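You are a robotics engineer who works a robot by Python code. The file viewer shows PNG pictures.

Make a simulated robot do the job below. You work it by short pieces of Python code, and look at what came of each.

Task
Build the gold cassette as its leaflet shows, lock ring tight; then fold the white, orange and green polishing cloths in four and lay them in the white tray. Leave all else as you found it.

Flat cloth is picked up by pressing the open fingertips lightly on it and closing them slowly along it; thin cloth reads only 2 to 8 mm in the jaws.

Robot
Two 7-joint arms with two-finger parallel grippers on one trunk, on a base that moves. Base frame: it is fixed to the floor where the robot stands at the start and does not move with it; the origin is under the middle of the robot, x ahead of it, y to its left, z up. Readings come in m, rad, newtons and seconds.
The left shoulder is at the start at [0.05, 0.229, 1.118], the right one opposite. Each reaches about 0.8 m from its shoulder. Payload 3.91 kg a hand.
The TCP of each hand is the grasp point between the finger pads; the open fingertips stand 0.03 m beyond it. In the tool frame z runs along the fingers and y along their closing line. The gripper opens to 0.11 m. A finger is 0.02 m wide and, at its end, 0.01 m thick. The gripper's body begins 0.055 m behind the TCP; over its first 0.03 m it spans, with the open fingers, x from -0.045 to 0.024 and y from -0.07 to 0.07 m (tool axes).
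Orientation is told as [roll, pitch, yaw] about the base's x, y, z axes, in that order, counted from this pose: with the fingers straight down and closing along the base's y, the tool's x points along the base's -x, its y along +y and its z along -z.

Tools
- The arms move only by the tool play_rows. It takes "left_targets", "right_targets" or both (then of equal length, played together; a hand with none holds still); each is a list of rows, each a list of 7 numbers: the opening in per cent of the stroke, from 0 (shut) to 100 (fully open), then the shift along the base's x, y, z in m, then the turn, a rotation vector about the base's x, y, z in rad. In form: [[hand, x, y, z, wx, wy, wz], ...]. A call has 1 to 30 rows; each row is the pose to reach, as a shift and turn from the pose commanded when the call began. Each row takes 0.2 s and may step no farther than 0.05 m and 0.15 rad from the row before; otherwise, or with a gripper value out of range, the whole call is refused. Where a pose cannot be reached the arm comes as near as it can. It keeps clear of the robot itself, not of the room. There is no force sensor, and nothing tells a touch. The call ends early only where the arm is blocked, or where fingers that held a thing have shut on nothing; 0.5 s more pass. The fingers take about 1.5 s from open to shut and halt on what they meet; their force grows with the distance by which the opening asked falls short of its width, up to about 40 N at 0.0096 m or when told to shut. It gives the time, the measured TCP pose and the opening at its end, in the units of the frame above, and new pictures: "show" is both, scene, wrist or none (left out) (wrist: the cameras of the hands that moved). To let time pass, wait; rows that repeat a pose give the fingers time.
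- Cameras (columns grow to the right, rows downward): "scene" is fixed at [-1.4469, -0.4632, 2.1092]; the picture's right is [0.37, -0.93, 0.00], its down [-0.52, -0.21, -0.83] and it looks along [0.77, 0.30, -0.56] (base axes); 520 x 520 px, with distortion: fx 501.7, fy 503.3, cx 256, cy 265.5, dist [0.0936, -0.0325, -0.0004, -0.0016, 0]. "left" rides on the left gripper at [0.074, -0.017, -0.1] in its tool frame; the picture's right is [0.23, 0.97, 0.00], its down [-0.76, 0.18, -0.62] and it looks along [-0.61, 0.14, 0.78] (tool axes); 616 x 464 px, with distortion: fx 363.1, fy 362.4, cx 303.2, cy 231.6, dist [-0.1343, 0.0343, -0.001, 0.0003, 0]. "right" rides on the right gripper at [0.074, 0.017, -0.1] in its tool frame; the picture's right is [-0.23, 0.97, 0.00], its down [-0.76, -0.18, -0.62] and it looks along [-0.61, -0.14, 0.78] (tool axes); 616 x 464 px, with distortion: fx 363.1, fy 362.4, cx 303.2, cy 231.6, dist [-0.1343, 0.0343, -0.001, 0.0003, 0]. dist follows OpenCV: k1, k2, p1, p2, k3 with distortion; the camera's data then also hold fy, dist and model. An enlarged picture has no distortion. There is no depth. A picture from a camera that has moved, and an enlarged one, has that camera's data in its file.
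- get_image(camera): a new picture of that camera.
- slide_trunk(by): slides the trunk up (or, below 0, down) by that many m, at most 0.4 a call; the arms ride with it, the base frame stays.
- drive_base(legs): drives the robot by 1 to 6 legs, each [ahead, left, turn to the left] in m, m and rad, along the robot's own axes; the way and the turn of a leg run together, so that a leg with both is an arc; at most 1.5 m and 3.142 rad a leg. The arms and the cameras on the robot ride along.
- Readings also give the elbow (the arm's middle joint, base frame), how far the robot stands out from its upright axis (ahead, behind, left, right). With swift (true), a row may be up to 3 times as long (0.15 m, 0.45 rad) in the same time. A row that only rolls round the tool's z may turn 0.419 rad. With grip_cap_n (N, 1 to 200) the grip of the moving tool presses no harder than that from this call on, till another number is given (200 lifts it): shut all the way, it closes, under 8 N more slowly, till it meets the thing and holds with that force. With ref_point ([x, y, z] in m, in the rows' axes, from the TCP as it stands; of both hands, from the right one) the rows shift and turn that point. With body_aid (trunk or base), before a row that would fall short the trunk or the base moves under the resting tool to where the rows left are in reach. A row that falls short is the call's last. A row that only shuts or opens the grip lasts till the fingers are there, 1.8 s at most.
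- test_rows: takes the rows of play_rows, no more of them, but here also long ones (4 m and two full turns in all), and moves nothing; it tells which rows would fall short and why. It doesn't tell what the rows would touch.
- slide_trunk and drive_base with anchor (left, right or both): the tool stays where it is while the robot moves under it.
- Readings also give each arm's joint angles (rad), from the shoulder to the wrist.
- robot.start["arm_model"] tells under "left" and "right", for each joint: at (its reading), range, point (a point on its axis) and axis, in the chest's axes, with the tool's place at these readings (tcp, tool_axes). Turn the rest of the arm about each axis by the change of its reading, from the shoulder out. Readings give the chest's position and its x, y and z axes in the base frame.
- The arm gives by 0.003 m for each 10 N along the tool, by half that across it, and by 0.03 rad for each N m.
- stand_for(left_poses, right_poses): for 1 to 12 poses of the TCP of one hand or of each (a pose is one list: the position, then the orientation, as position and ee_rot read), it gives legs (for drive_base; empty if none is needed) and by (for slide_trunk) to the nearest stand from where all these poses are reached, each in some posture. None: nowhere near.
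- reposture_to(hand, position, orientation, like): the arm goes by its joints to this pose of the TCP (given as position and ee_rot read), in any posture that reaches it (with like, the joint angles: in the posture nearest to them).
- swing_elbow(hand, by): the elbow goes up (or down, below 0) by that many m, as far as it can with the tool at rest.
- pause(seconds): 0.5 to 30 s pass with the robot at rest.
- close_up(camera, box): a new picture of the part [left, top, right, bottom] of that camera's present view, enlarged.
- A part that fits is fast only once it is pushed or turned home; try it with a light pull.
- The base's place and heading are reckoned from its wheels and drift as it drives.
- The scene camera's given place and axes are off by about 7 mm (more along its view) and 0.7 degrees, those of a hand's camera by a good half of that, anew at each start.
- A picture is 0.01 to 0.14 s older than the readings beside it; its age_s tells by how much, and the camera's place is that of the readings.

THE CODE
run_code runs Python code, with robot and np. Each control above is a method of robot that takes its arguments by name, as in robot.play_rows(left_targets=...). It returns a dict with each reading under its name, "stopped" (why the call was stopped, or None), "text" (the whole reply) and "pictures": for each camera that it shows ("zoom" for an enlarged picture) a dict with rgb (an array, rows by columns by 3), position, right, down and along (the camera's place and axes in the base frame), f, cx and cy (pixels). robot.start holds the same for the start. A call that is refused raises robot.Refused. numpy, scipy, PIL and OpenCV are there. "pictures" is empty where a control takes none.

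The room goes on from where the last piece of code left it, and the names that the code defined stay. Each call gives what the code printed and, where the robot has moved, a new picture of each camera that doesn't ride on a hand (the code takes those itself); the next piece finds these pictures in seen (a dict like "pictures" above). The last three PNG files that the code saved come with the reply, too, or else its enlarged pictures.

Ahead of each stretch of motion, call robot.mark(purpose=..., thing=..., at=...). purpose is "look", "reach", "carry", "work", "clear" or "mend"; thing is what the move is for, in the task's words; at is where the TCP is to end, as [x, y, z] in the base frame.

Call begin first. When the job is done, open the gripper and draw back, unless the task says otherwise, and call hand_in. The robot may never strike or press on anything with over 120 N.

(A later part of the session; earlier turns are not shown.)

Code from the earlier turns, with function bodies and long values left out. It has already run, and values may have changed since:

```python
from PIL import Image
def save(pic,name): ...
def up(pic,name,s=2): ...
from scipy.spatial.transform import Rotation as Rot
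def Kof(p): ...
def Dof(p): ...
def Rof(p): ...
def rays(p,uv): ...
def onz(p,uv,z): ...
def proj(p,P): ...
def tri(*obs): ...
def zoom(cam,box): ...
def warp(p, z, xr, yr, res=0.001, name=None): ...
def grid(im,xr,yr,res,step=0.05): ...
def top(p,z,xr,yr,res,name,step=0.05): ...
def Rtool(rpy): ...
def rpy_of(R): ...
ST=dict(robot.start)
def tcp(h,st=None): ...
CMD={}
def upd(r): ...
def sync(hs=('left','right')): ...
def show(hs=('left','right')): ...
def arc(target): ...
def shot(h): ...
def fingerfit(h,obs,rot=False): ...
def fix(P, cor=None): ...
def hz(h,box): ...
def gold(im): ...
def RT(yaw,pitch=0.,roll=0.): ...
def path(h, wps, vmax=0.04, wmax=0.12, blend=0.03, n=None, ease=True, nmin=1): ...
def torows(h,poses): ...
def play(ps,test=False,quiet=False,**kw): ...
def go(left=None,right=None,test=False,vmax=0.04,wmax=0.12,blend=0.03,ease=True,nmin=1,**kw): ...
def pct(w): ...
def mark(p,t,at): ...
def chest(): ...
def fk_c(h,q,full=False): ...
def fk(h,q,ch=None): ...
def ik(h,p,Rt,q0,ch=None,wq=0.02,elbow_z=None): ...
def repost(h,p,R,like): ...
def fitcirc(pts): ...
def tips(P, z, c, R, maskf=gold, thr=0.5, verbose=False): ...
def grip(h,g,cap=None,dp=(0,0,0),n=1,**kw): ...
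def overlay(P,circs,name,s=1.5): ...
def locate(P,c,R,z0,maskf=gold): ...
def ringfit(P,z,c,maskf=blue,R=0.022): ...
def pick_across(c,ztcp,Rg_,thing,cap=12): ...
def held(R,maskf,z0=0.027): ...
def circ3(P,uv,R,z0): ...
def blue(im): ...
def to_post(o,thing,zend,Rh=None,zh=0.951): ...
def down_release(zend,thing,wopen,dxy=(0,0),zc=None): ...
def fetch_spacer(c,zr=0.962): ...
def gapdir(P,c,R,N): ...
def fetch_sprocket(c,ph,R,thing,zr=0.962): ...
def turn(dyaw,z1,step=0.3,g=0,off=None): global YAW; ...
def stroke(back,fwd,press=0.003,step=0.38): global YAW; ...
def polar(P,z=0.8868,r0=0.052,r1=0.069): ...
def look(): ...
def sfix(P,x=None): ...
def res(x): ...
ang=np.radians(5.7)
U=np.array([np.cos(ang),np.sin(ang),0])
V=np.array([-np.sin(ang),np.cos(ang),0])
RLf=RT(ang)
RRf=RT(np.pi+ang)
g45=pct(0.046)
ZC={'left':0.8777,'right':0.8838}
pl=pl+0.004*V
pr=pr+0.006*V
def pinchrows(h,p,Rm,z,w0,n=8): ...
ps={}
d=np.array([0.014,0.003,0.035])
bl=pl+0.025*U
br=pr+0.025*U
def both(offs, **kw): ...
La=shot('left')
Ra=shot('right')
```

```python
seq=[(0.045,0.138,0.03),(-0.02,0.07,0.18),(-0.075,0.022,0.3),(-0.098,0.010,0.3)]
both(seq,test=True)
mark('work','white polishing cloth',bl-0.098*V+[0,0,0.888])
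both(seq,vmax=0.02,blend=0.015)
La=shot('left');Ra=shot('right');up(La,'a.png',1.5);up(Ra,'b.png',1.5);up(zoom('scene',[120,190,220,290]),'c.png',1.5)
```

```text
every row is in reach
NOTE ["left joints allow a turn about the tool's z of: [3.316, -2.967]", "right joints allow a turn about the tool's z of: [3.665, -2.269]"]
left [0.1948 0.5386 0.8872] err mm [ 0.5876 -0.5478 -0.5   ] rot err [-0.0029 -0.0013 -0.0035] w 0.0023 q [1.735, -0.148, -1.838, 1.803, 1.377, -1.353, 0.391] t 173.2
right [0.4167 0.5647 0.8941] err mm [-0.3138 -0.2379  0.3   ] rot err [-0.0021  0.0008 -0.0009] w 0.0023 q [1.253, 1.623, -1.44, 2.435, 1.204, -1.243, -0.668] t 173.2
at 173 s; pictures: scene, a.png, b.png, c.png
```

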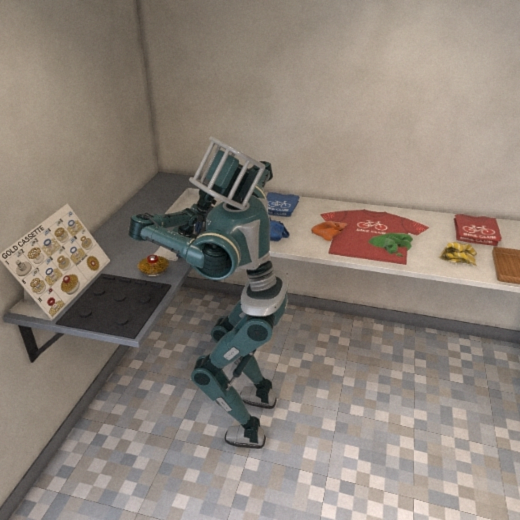

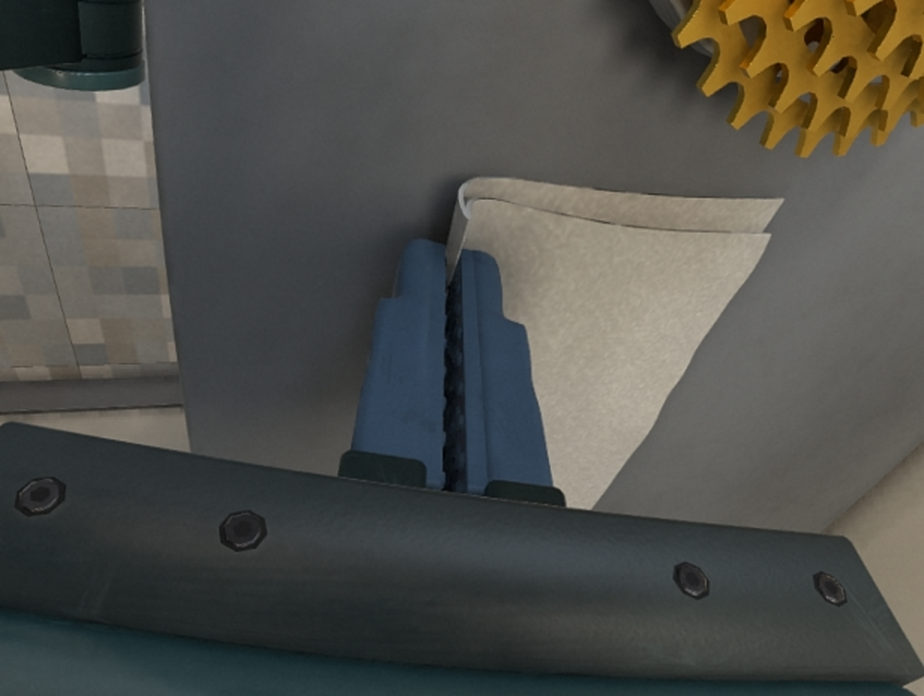

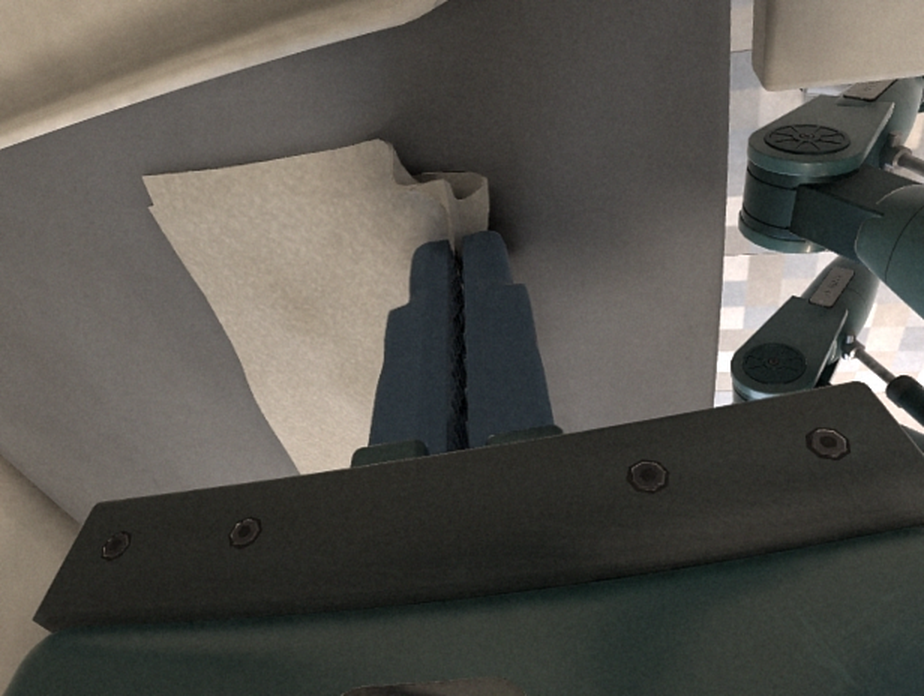

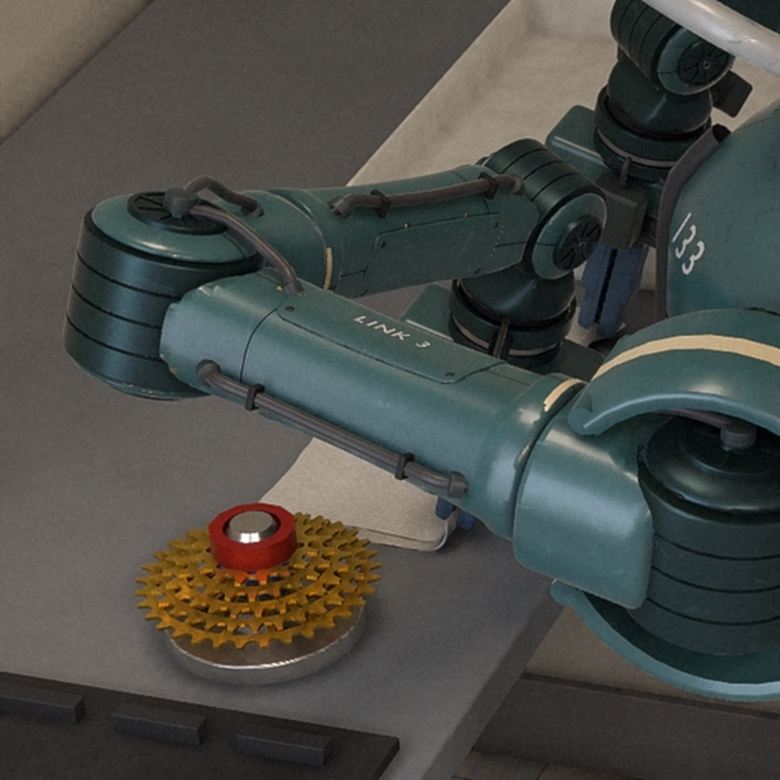

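```python
mark('clear','white polishing cloth',bl-0.1*V+[0,0,0.96])
ps={}
for h,b,Rm in (('left',bl,RLf),('right',br,RRf)):
    ps[h]=[(b+dv*V+[0,0,ZC[h]+dz],Rot.from_rotvec(U*tl).as_matrix()@Rm,pct(w)) for dv,dz,tl,w in [(-0.099,0.011,0.3,0.014),(-0.103,0.012,0.3,0.028),(-0.108,0.014,0.3,0.042),(-0.112,0.018,0.28,0.052),(-0.112,0.03,0.24,0.055),(-0.105,0.055,0.16,0.055),(-0.09,0.085,0.08,0.055),(-0.07,0.11,0.0,0.055),(-0.06,0.12,0,0.055)]]
play(ps)
La=shot('left');Ra=shot('right');up(La,'a.png',1.5);up(Ra,'b.png',1.5);up(zoom('scene',[120,190,220,290]),'c.png',1.5)
```

```text
NOTE ["left joints allow a turn about the tool's z of: [2.967, -3.491]", "right joints allow a turn about the tool's z of: [3.665, -2.094]"]
left [0.1906 0.577  0.998 ] err mm [0.1617 0.0401 0.3   ] rot err [-0.004  -0.0004 -0.0015] w 0.0545 q [1.791, -0.075, -1.573, 1.503, 1.794, -1.567, -0.023] t 175.4
right [0.4131 0.6024 1.0042] err mm [-0.1397 -0.35    0.4   ] rot err [-0.0002  0.002   0.0001] w 0.0553 q [1.47, 1.328, -1.192, 2.086, 1.691, -1.827, -0.775] t 175.4
at 175 s; pictures: scene, a.png, b.png, c.png
```

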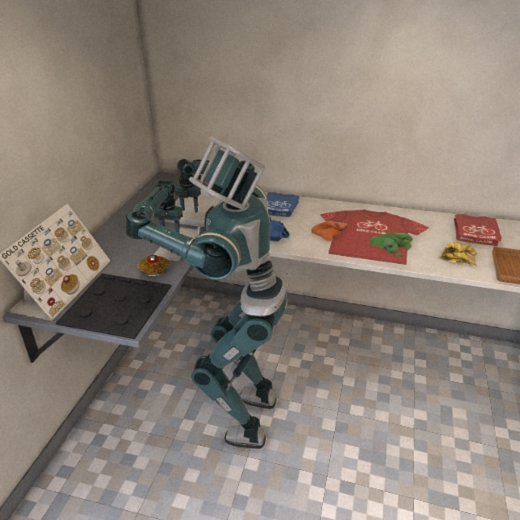

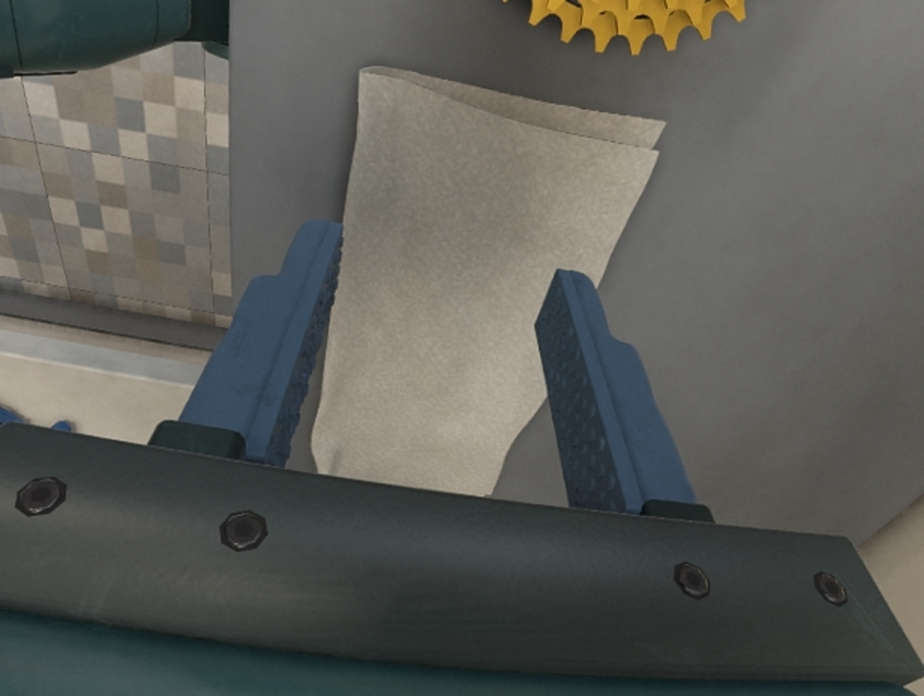

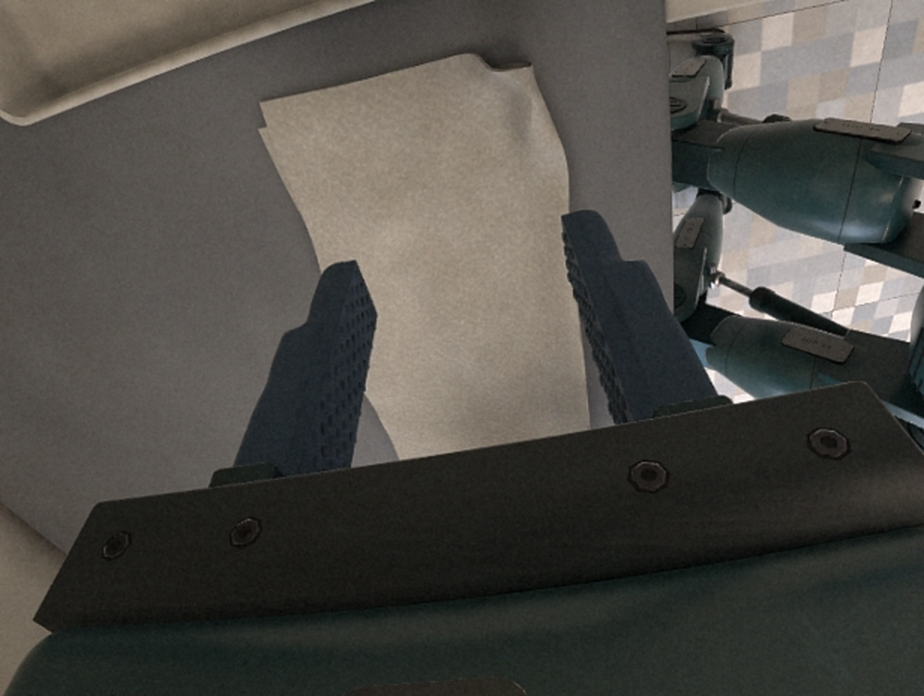

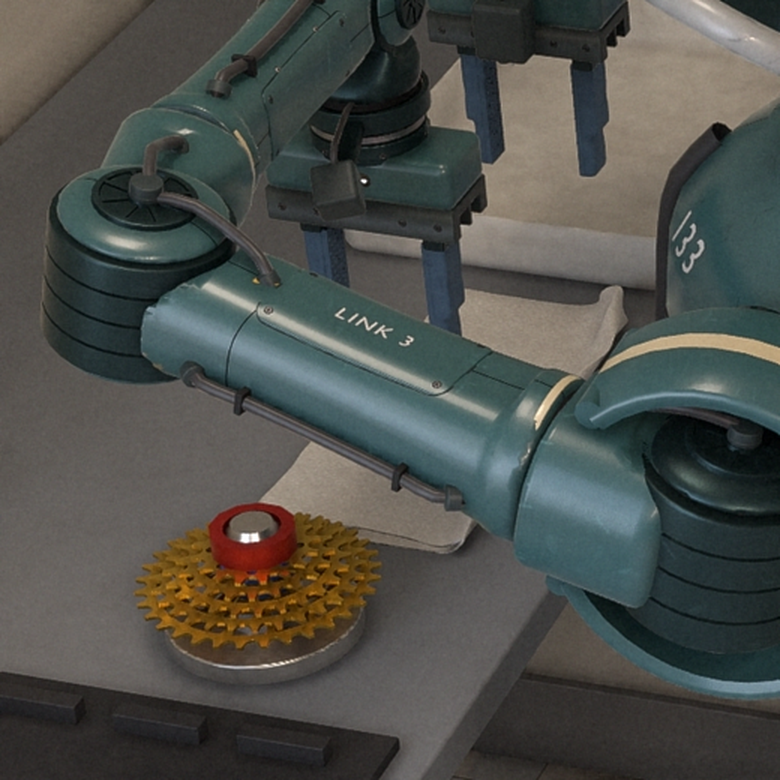

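```python
DR=np.array([-0.0045,0.0015,0.006])   # right arm's reckoning minus left arm's
def fixw(P):
    Q=fix(P)
    if P['hand']=='right': Q['position']=Q['position']-DR
    return Q
def tops(Ps,z,xr,yr,res,name,step=0.05,vert=False):
    ims=[grid(warp(fixw(P) if 'hand' in P else sfix(P),z,xr,yr,res),xr,yr,res,step) for P in Ps]
    Image.fromarray((np.vstack if vert else np.hstack)(ims)).save(name)
tops([La,Ra],0.850,(0.12,0.52),(0.48,0.76),0.0005,'a.png',0.02)
```

```text
at 175 s; pictures: a.png
```

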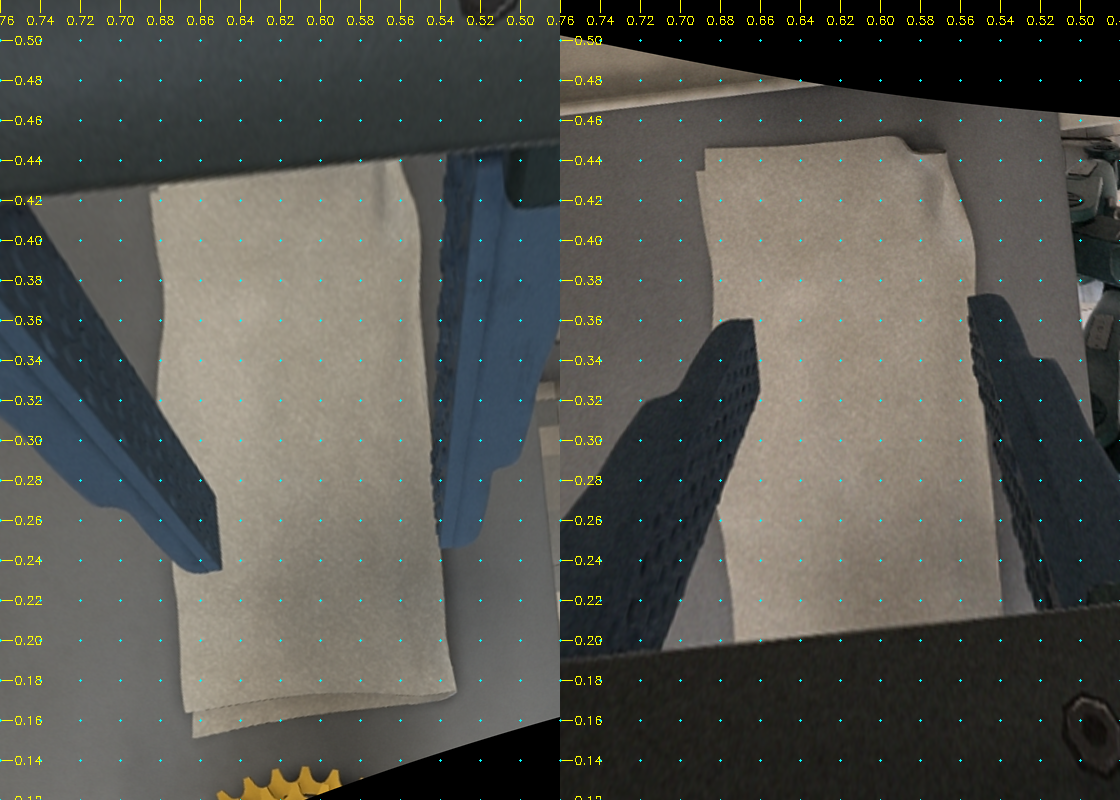

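```python
def ch_of(x,y,hd,z=1.1177): return np.array([x,y,z]),Rot.from_euler('z',hd).as_matrix()
def tiltR(Rm,axis,a): return Rot.from_rotvec(np.array(axis)*a).as_matrix()@Rm
RL2=RT(ang-np.pi/2);RR2=RT(ang+np.pi/2)   # left: camera on the far side; right: camera on the near side
TC=np.array([0.635,0.686,0])
def reach(h,p,Rm,ch):
    c,A=ch;sh=c+A@np.array([0.05,0.229 if h=='left' else -0.229,0]);return np.linalg.norm(np.array(p)-0.19*Rm[:,2]-sh)
C2=np.array([0.304,0.614,0])
for b in [(0.17,0.22,45),(0.2,0.235,45),(0.2,0.235,38),(0.22,0.25,40),(0.22,0.25,33),(0.2,0.235,55)]:
    ch=ch_of(b[0],b[1],np.radians(b[2]));o=[]
    o+=[reach('left',C2+0.053*V+[0,0,0.878],RL2,ch),reach('right',C2-0.053*V+[0,0,0.884],RR2,ch)]
    for du in (0.0,0.07,0.14):
        o+=[reach(h,TC+du*U+s*0.053*V+[0,0,1.02],tiltR(Rm,V,-0.5),ch) for h,s,Rm in (('left',1,RL2),('right',-1,RR2))]
    print(b,np.round(o,3))
Sb=zoom('scene',[170,230,320,460]);up(Sb,'a.png',2)
for z in np.arange(0.4,1.0,0.1): print(round(z,2),proj(sfix(Sb),np.array([0.123,0.199,z]))*2)
```

```text
(0.17, 0.22, 45) [0.36  0.473 0.59  0.565 0.653 0.598 0.717 0.636]
(0.2, 0.235, 45) [0.329 0.463 0.557 0.542 0.62  0.572 0.684 0.609]
(0.2, 0.235, 38) [0.302 0.483 0.529 0.569 0.591 0.6   0.655 0.637]
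(0.22, 0.25, 40) [0.285 0.467 0.512 0.542 0.575 0.571 0.639 0.606]
(0.22, 0.25, 33) [0.26  0.484 0.484 0.567 0.546 0.597 0.611 0.634]
(0.2, 0.235, 55) [0.369 0.432 0.597 0.503 0.66  0.532 0.724 0.568]
0.4 [520.9391 597.0486]
0.5 [520.1889 525.564 ]
0.6 [519.4011 450.498 ]
0.7 [518.5728 371.5747]
0.8 [517.7008 288.4887]
0.9 [516.7816 200.9019]
at 175 s; pictures: a.png
```

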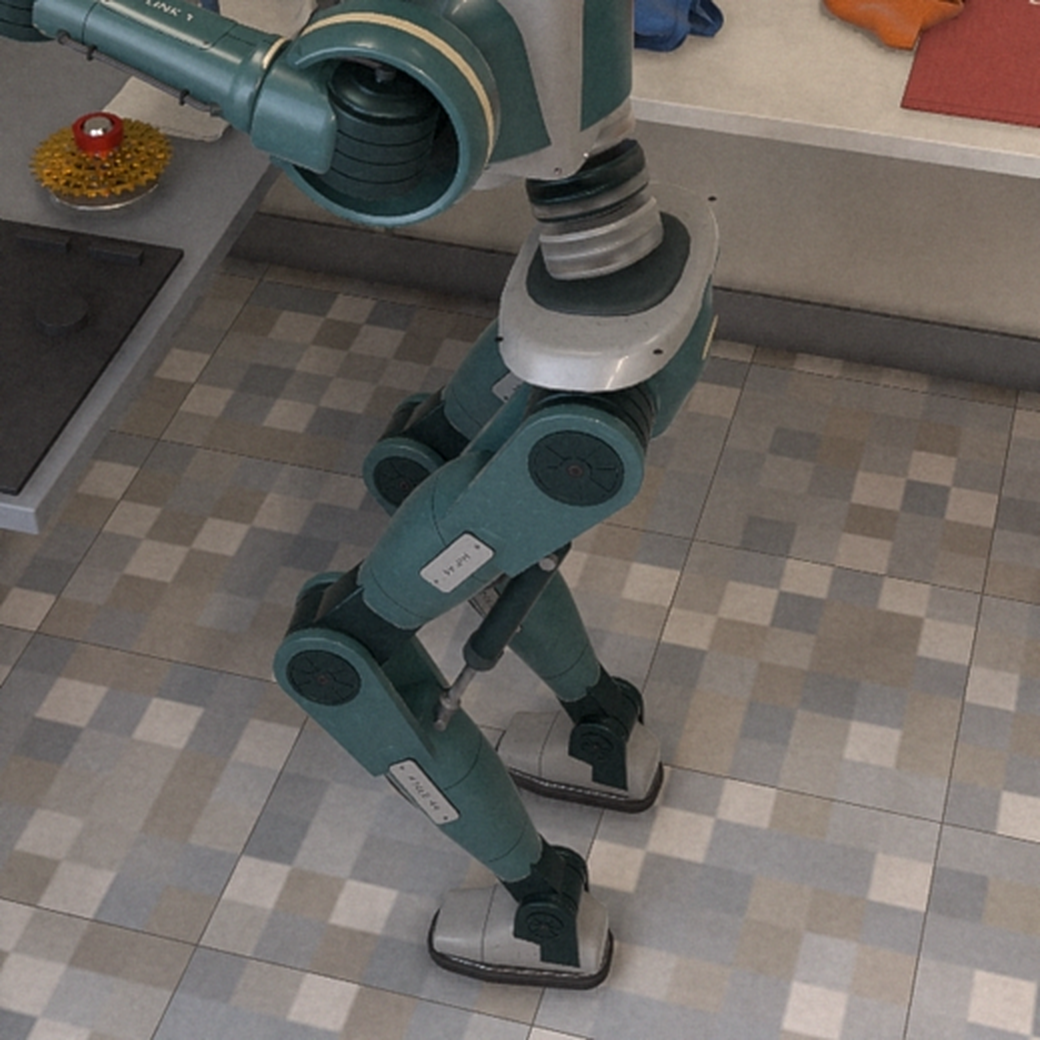

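```python
def drive(target,anchor=None,legs=None):
    legs=legs or [arc(target)];kw={'anchor':anchor} if anchor else {}
    b0=np.array(ST['robot x, y, heading'])
    r=robot.drive_base(legs=legs,**kw);upd(r);sync()
    print(legs,[l for l in r['text'].split('\n') if l.split(':')[0] not in robot.start]);show()
    return r
mark('reach','white polishing cloth',(0.30,0.667,0.95))
r=drive((0.21,0.24,np.radians(43)))
La=shot('left');Ra=shot('right');up(La,'a.png',1.5);up(Ra,'b.png',1.5)
```

```text
[[0.07068733152960549, -0.07051447700394341, -0.9435084216424382]] []
left [0.5577 0.4055 0.9972] [-0.002  0.    -0.85 ] w 0.0545 q [1.791, -0.075, -1.574, 1.506, 1.792, -1.566, -0.019] el [0.3409, 0.6142, 1.1849]
right [0.7085 0.2398 1.0042] [-0.002  0.     2.292] w 0.0553 q [1.47, 1.33, -1.192, 2.087, 1.691, -1.826, -0.775] el [0.6731, -0.0489, 1.116]
t 178.3 base [0.2106, 0.2432, 0.746] chest [0.2111, 0.2399, 1.1177] stopped None
at 178 s; pictures: scene, a.png, b.png
```

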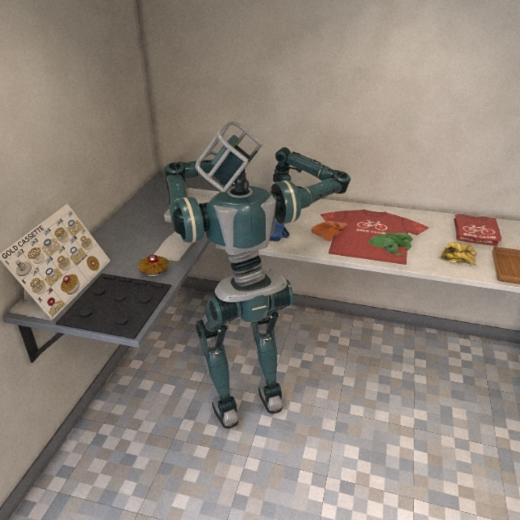

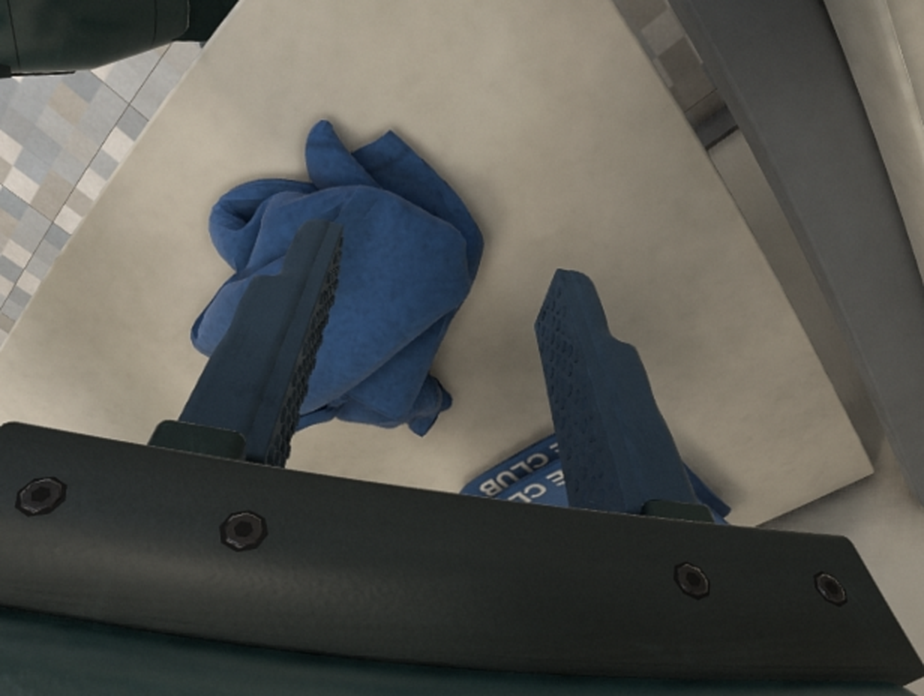

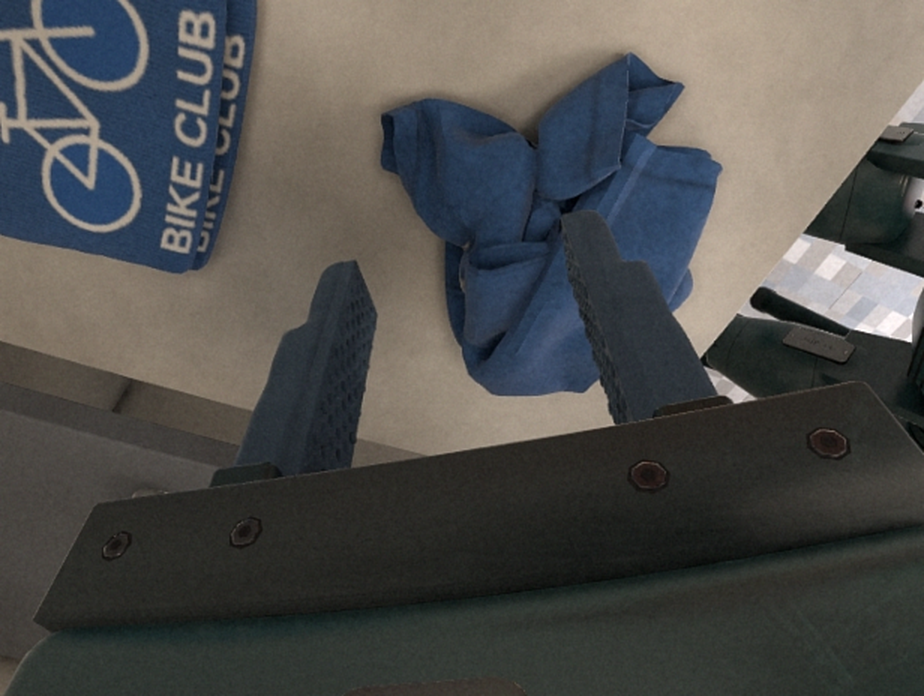

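```python
def pair(c,sep,out,z,lean=0.0,g=None,d=None):
    # two hands on a line along V, fingertips sep apart, splayed by out, leaning by lean about V
    W={}
    for h,s,Rm in (('left',1,RL2),('right',-1,RR2)):
        Rn=tiltR(tiltR(Rm,U,-s*out),V,lean)
        tip=np.array([c[0],c[1],ZC[h]-0.03+z])+s*sep/2*V+(DR*[1,1,0] if h=='right' else 0)
        W[h]=(tip-0.03*Rn[:,2],Rn,g)
    return W
for out in (0.0,0.08,0.16):
    a=pair(C2,0.125,max(out,0.1),0.1,g=g45);b=pair(C2,0.105,out,0.0)
    print(out);go([((0.42,0.62,1.0),RT(-1.2)),a['left'],b['left']],[((0.52,0.42,1.0),RT(2.0)),a['right'],b['right']],test=True)
```

```text
0.0
every row is in reach
0.08
every row is in reach
0.16
every row is in reach
at 178 s; pictures: scene
```

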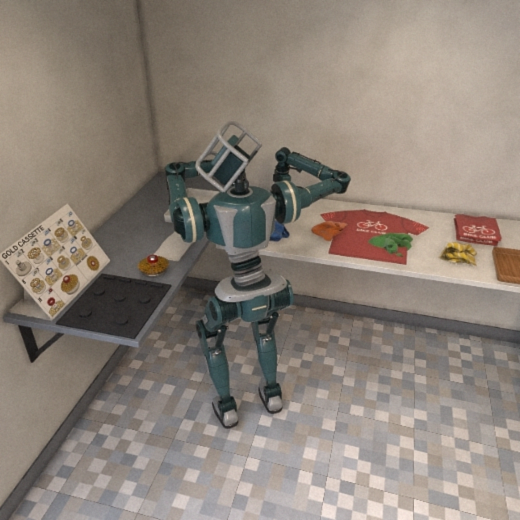

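```python
a=pair(C2,0.125,0.1,0.11,g=g45)
mark('reach','white polishing cloth',a['left'][0])
go([((0.42,0.63,1.0),RT(-1.2)),a['left']],[((0.52,0.42,1.0),RT(2.0)),a['right']],vmax=0.042)
La=shot('left');Ra=shot('right');up(La,'a.png',1.5);up(Ra,'b.png',1.5)
tops([La,Ra],0.850,(0.10,0.52),(0.48,0.76),0.0005,'c.png',0.02)
```

```text
NOTE ["left joints allow a turn about the tool's z of: [1.745, -4.189]", "right joints allow a turn about the tool's z of: [2.094, -3.84]"]
left [0.2973 0.6783 0.9874] err mm [-0.1951 -0.8712 -0.1501] rot err [ 0.     -0.      0.0013] w 0.0455 q [1.716, 1.185, -1.529, 2.126, 1.805, -1.66, -1.258] t 181.6
right [0.3063 0.55   0.9936] err mm [ 0.2951 -0.3288 -0.0501] rot err [ 0.0017  0.0032 -0.001 ] w 0.0463 q [1.663, -0.222, -1.431, 1.663, 1.59, -1.62, 0.97] t 181.6
at 182 s; pictures: scene, a.png, b.png, c.png
```

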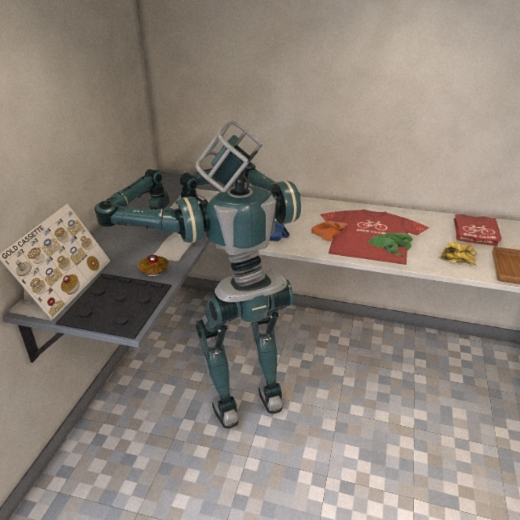

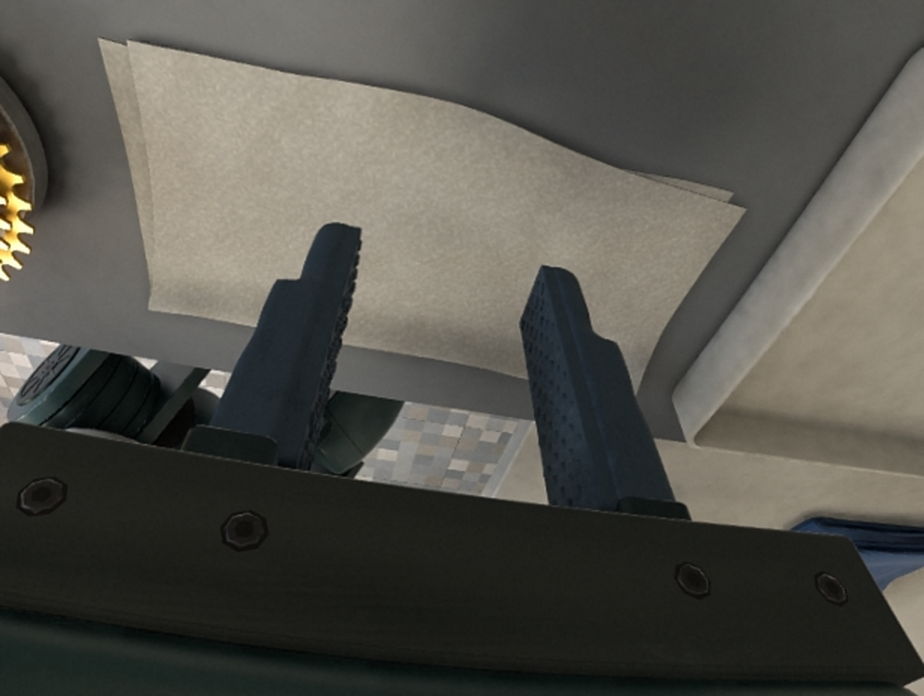

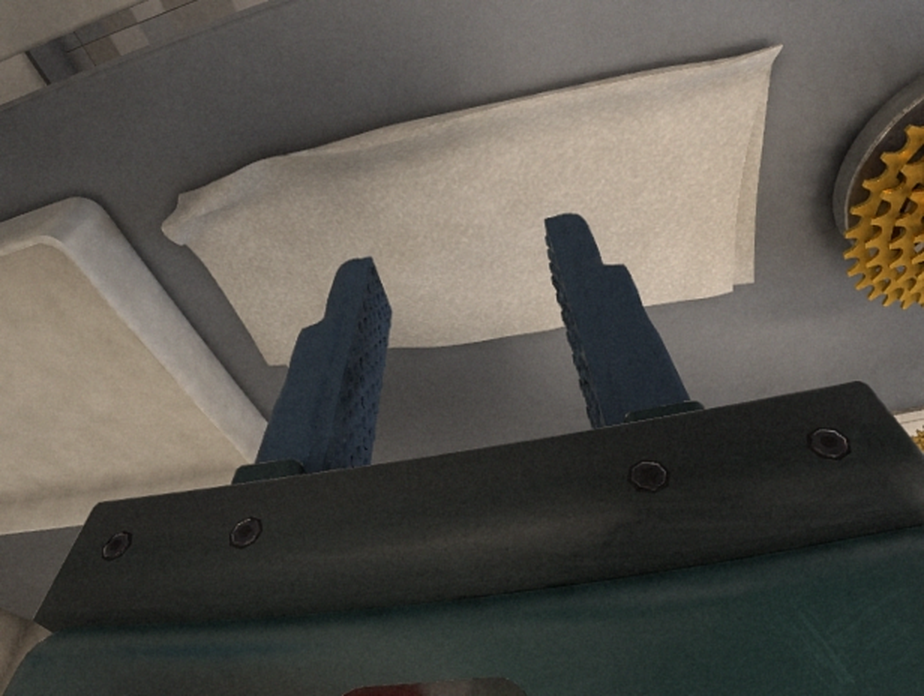

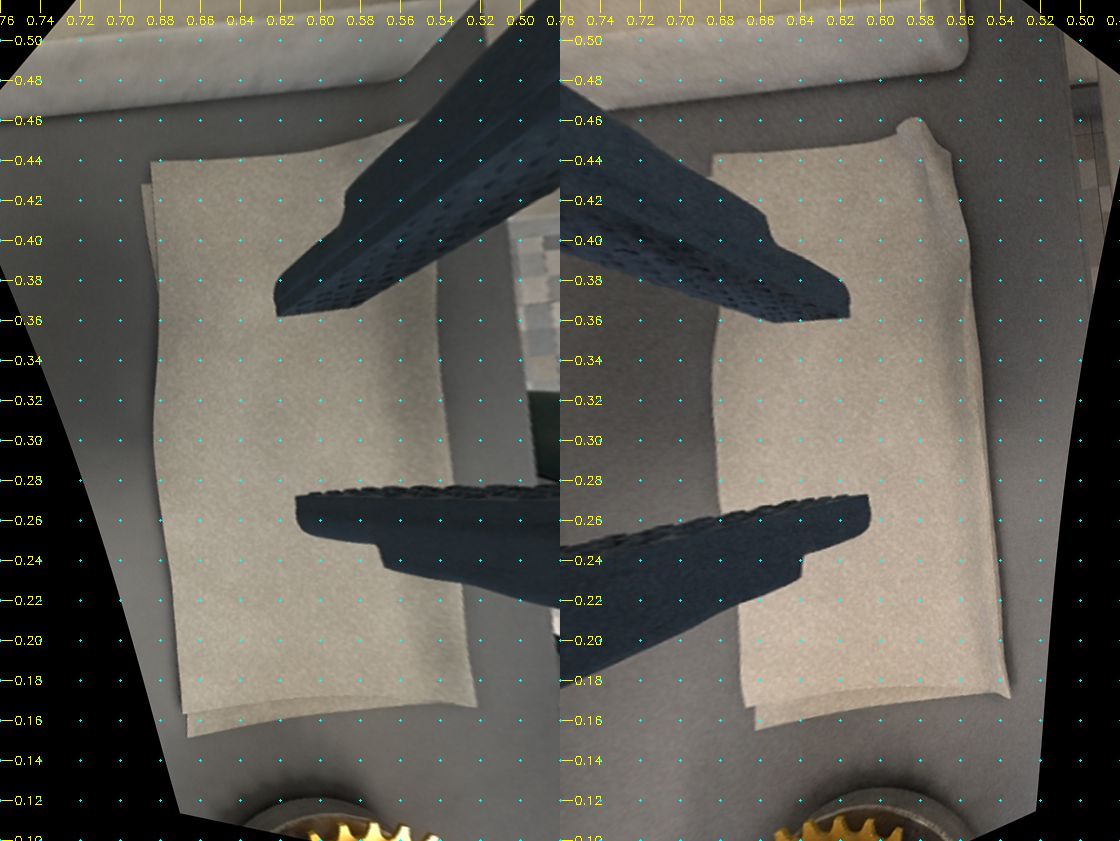

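```python
DR=np.array([-0.001,0.0005,0.005]);C2=np.array([0.3025,0.6145,0])
a=pair(C2,0.106,0.1,0.03);b=pair(C2,0.104,0.1,0.0)
mark('reach','white polishing cloth',b['left'][0])
go([a['left'],b['left']],[a['right'],b['right']],vmax=0.022,blend=0.005)
La=shot('left');Ra=shot('right');up(La,'a.png',1.5);up(Ra,'b.png',1.5)
```

```text
NOTE ["left joints allow a turn about the tool's z of: [1.745, -4.189]", "right joints allow a turn about the tool's z of: [2.094, -3.84]"]
left [0.2978 0.6692 0.8793] err mm [ 0.7621 -0.0231  1.7499] rot err [ 0.0021 -0.0008  0.0014] w 0.0455 q [1.477, 1.182, -1.646, 2.157, 1.545, -1.422, -1.246] t 183.3
right [0.3072 0.5594 0.8853] err mm [ 0.2379 -0.8769  1.6499] rot err [ 0.0028  0.0023 -0.0021] w 0.0463 q [1.494, -0.234, -1.656, 1.632, 1.408, -1.447, 0.956] t 183.3
at 183 s; pictures: scene, a.png, b.png
```

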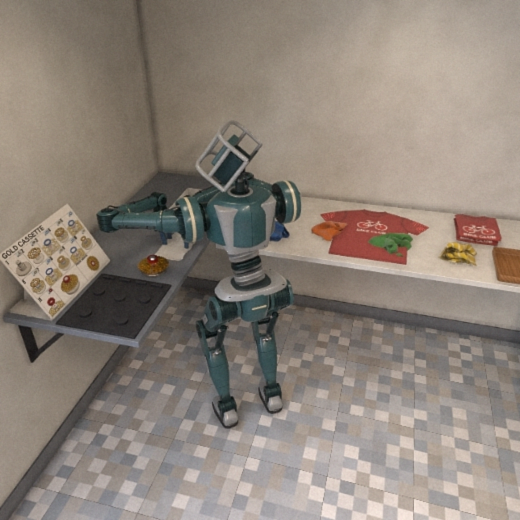

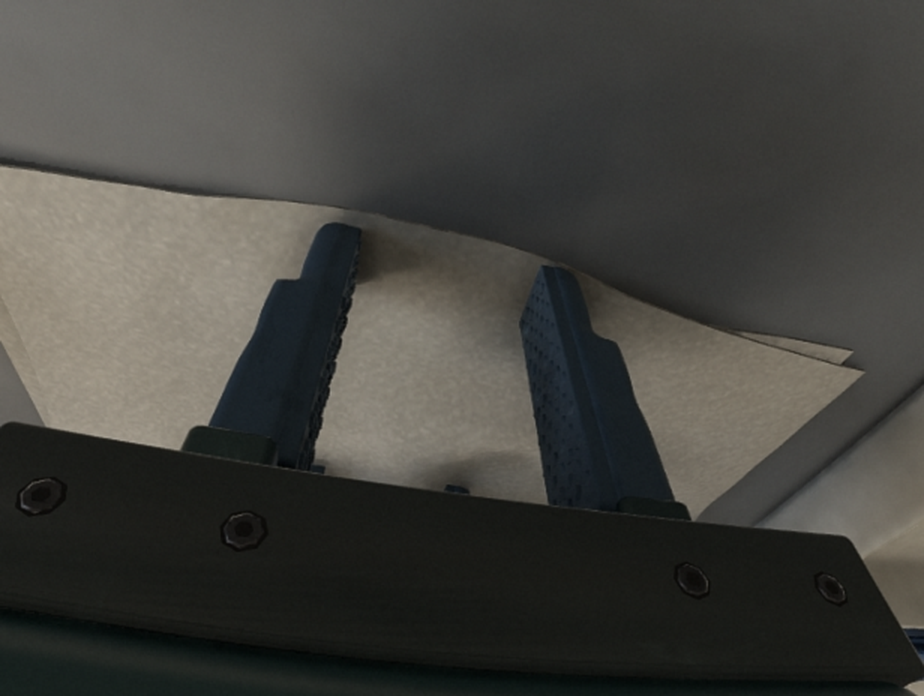

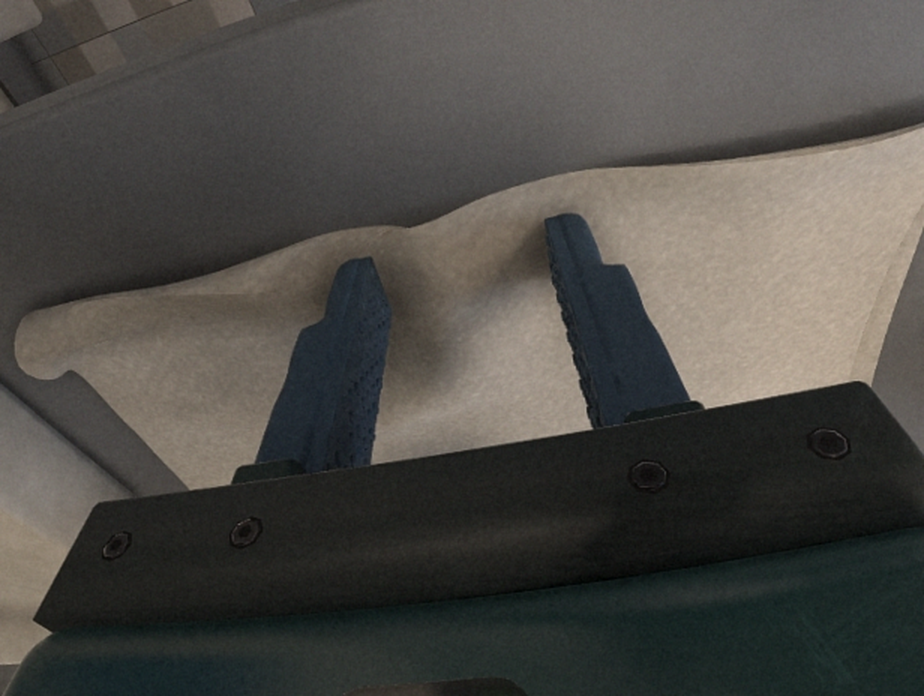

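```python
def pinch(hs,w0,n=10,dz=-0.0006):
    ps={}
    for h in hs:
        p,Rm=CMD[h];ps[h]=[(p+[0,0,dz*(i+1)/n],Rm,pct(w0*(1-(i+1)/n))) for i in range(n)]+[(p+[0,0,dz],Rm,0)]
    play(ps)
mark('work','white polishing cloth',CMD['left'][0])
pinch(('left','right'),0.046)
La=shot('left');Ra=shot('right');up(La,'a.png',1.5);up(Ra,'b.png',1.5);up(hz('left',[220,110,400,245]),'c.png',1.5)
```

```text
NOTE ["left joints allow a turn about the tool's z of: [1.745, -4.189]", "right joints allow a turn about the tool's z of: [2.094, -3.84]"]
left [0.2981 0.6688 0.879 ] err mm [ 1.0621 -0.4231  2.0499] rot err [-0.001  -0.0001 -0.0017] w 0.0086 q [1.473, 1.18, -1.642, 2.155, 1.548, -1.424, -1.251] t 196.9
right [0.3068 0.5602 0.8852] err mm [-0.1621 -0.0769  2.1499] rot err [0.0045 0.0055 0.0042] w 0.0034 q [1.492, -0.232, -1.655, 1.63, 1.408, -1.443, 0.949] t 196.9
at 197 s; pictures: scene, a.png, b.png, c.png
```

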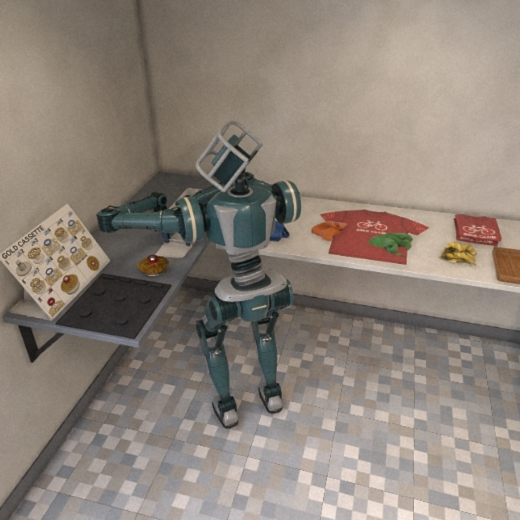

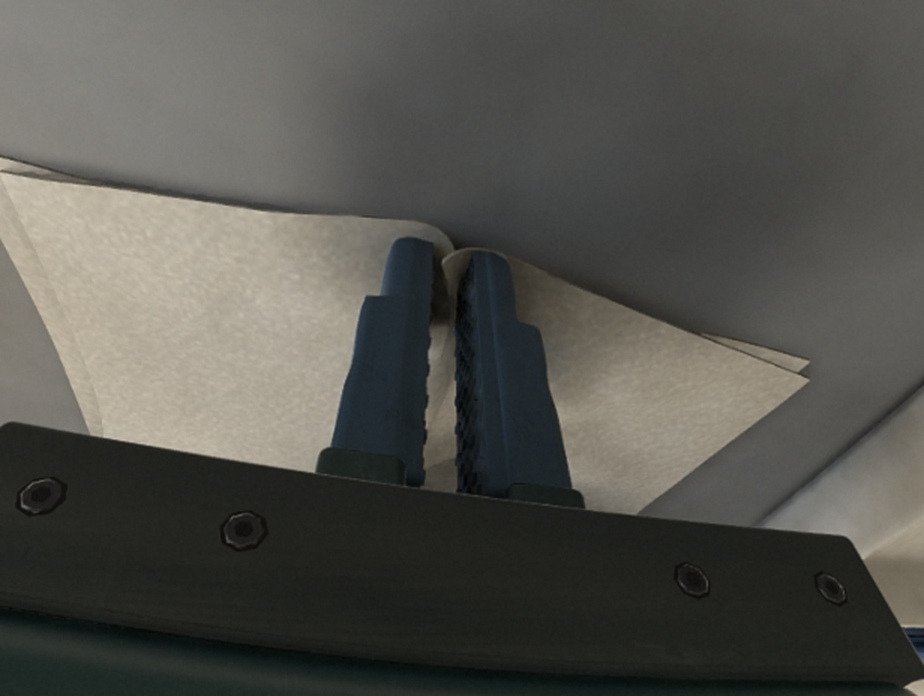

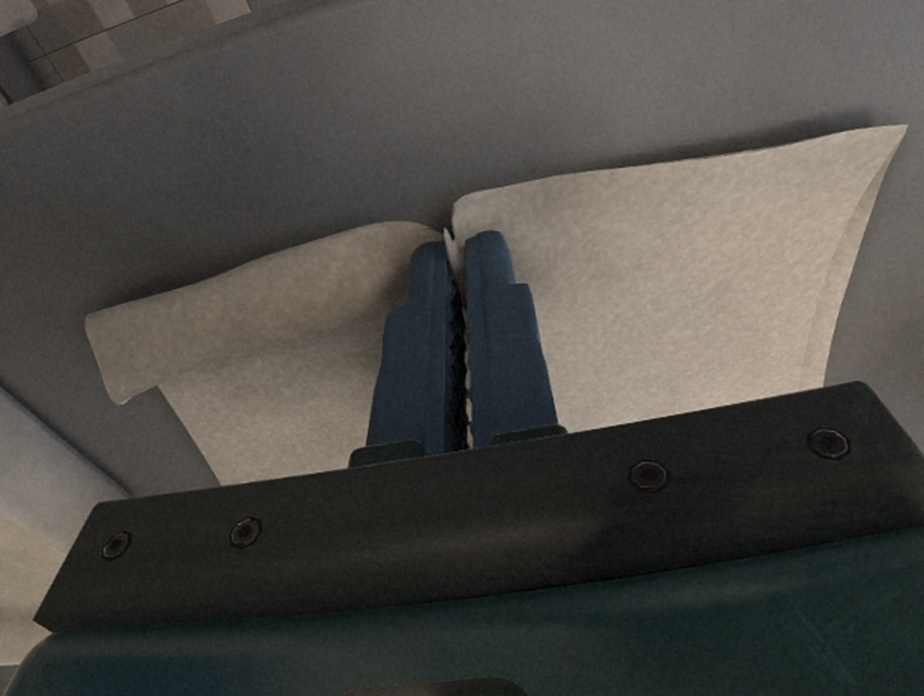

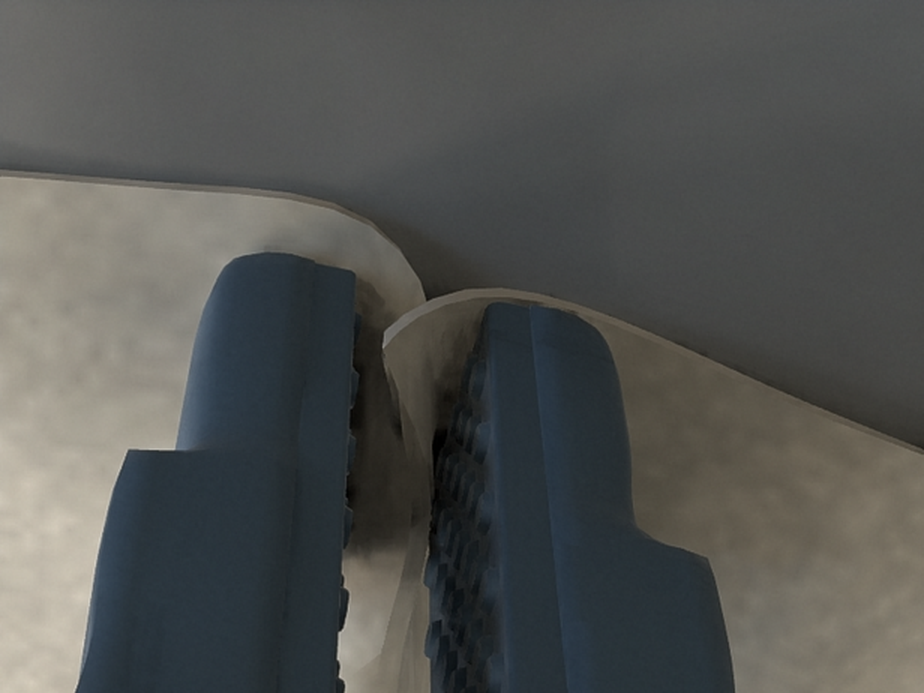

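```python
b=pair(C2,0.104,0.1,0.04)
mark('work','white polishing cloth',b['left'][0])
go([b['left']],[b['right']],vmax=0.012)
La=shot('left');Ra=shot('right');up(La,'a.png',1.5);up(Ra,'b.png',1.5);up(zoom('scene',[140,210,220,290]),'c.png',1.5)
```

```text
NOTE ["left joints allow a turn about the tool's z of: [1.745, -4.189]", "right joints allow a turn about the tool's z of: [2.094, -3.84]"]
left [0.297  0.6689 0.9178] err mm [-0.0379 -0.3231  0.2499] rot err [-0.0052  0.0015 -0.0019] w 0.0036 q [1.573, 1.192, -1.618, 2.171, 1.644, -1.501, -1.246] t 198.3
right [0.3076 0.5602 0.9239] err mm [ 0.6379 -0.0769  0.2499] rot err [0.0037 0.0034 0.002 ] w 0.0032 q [1.548, -0.229, -1.574, 1.642, 1.466, -1.51, 0.948] t 198.3
at 198 s; pictures: scene, a.png, b.png, c.png
```

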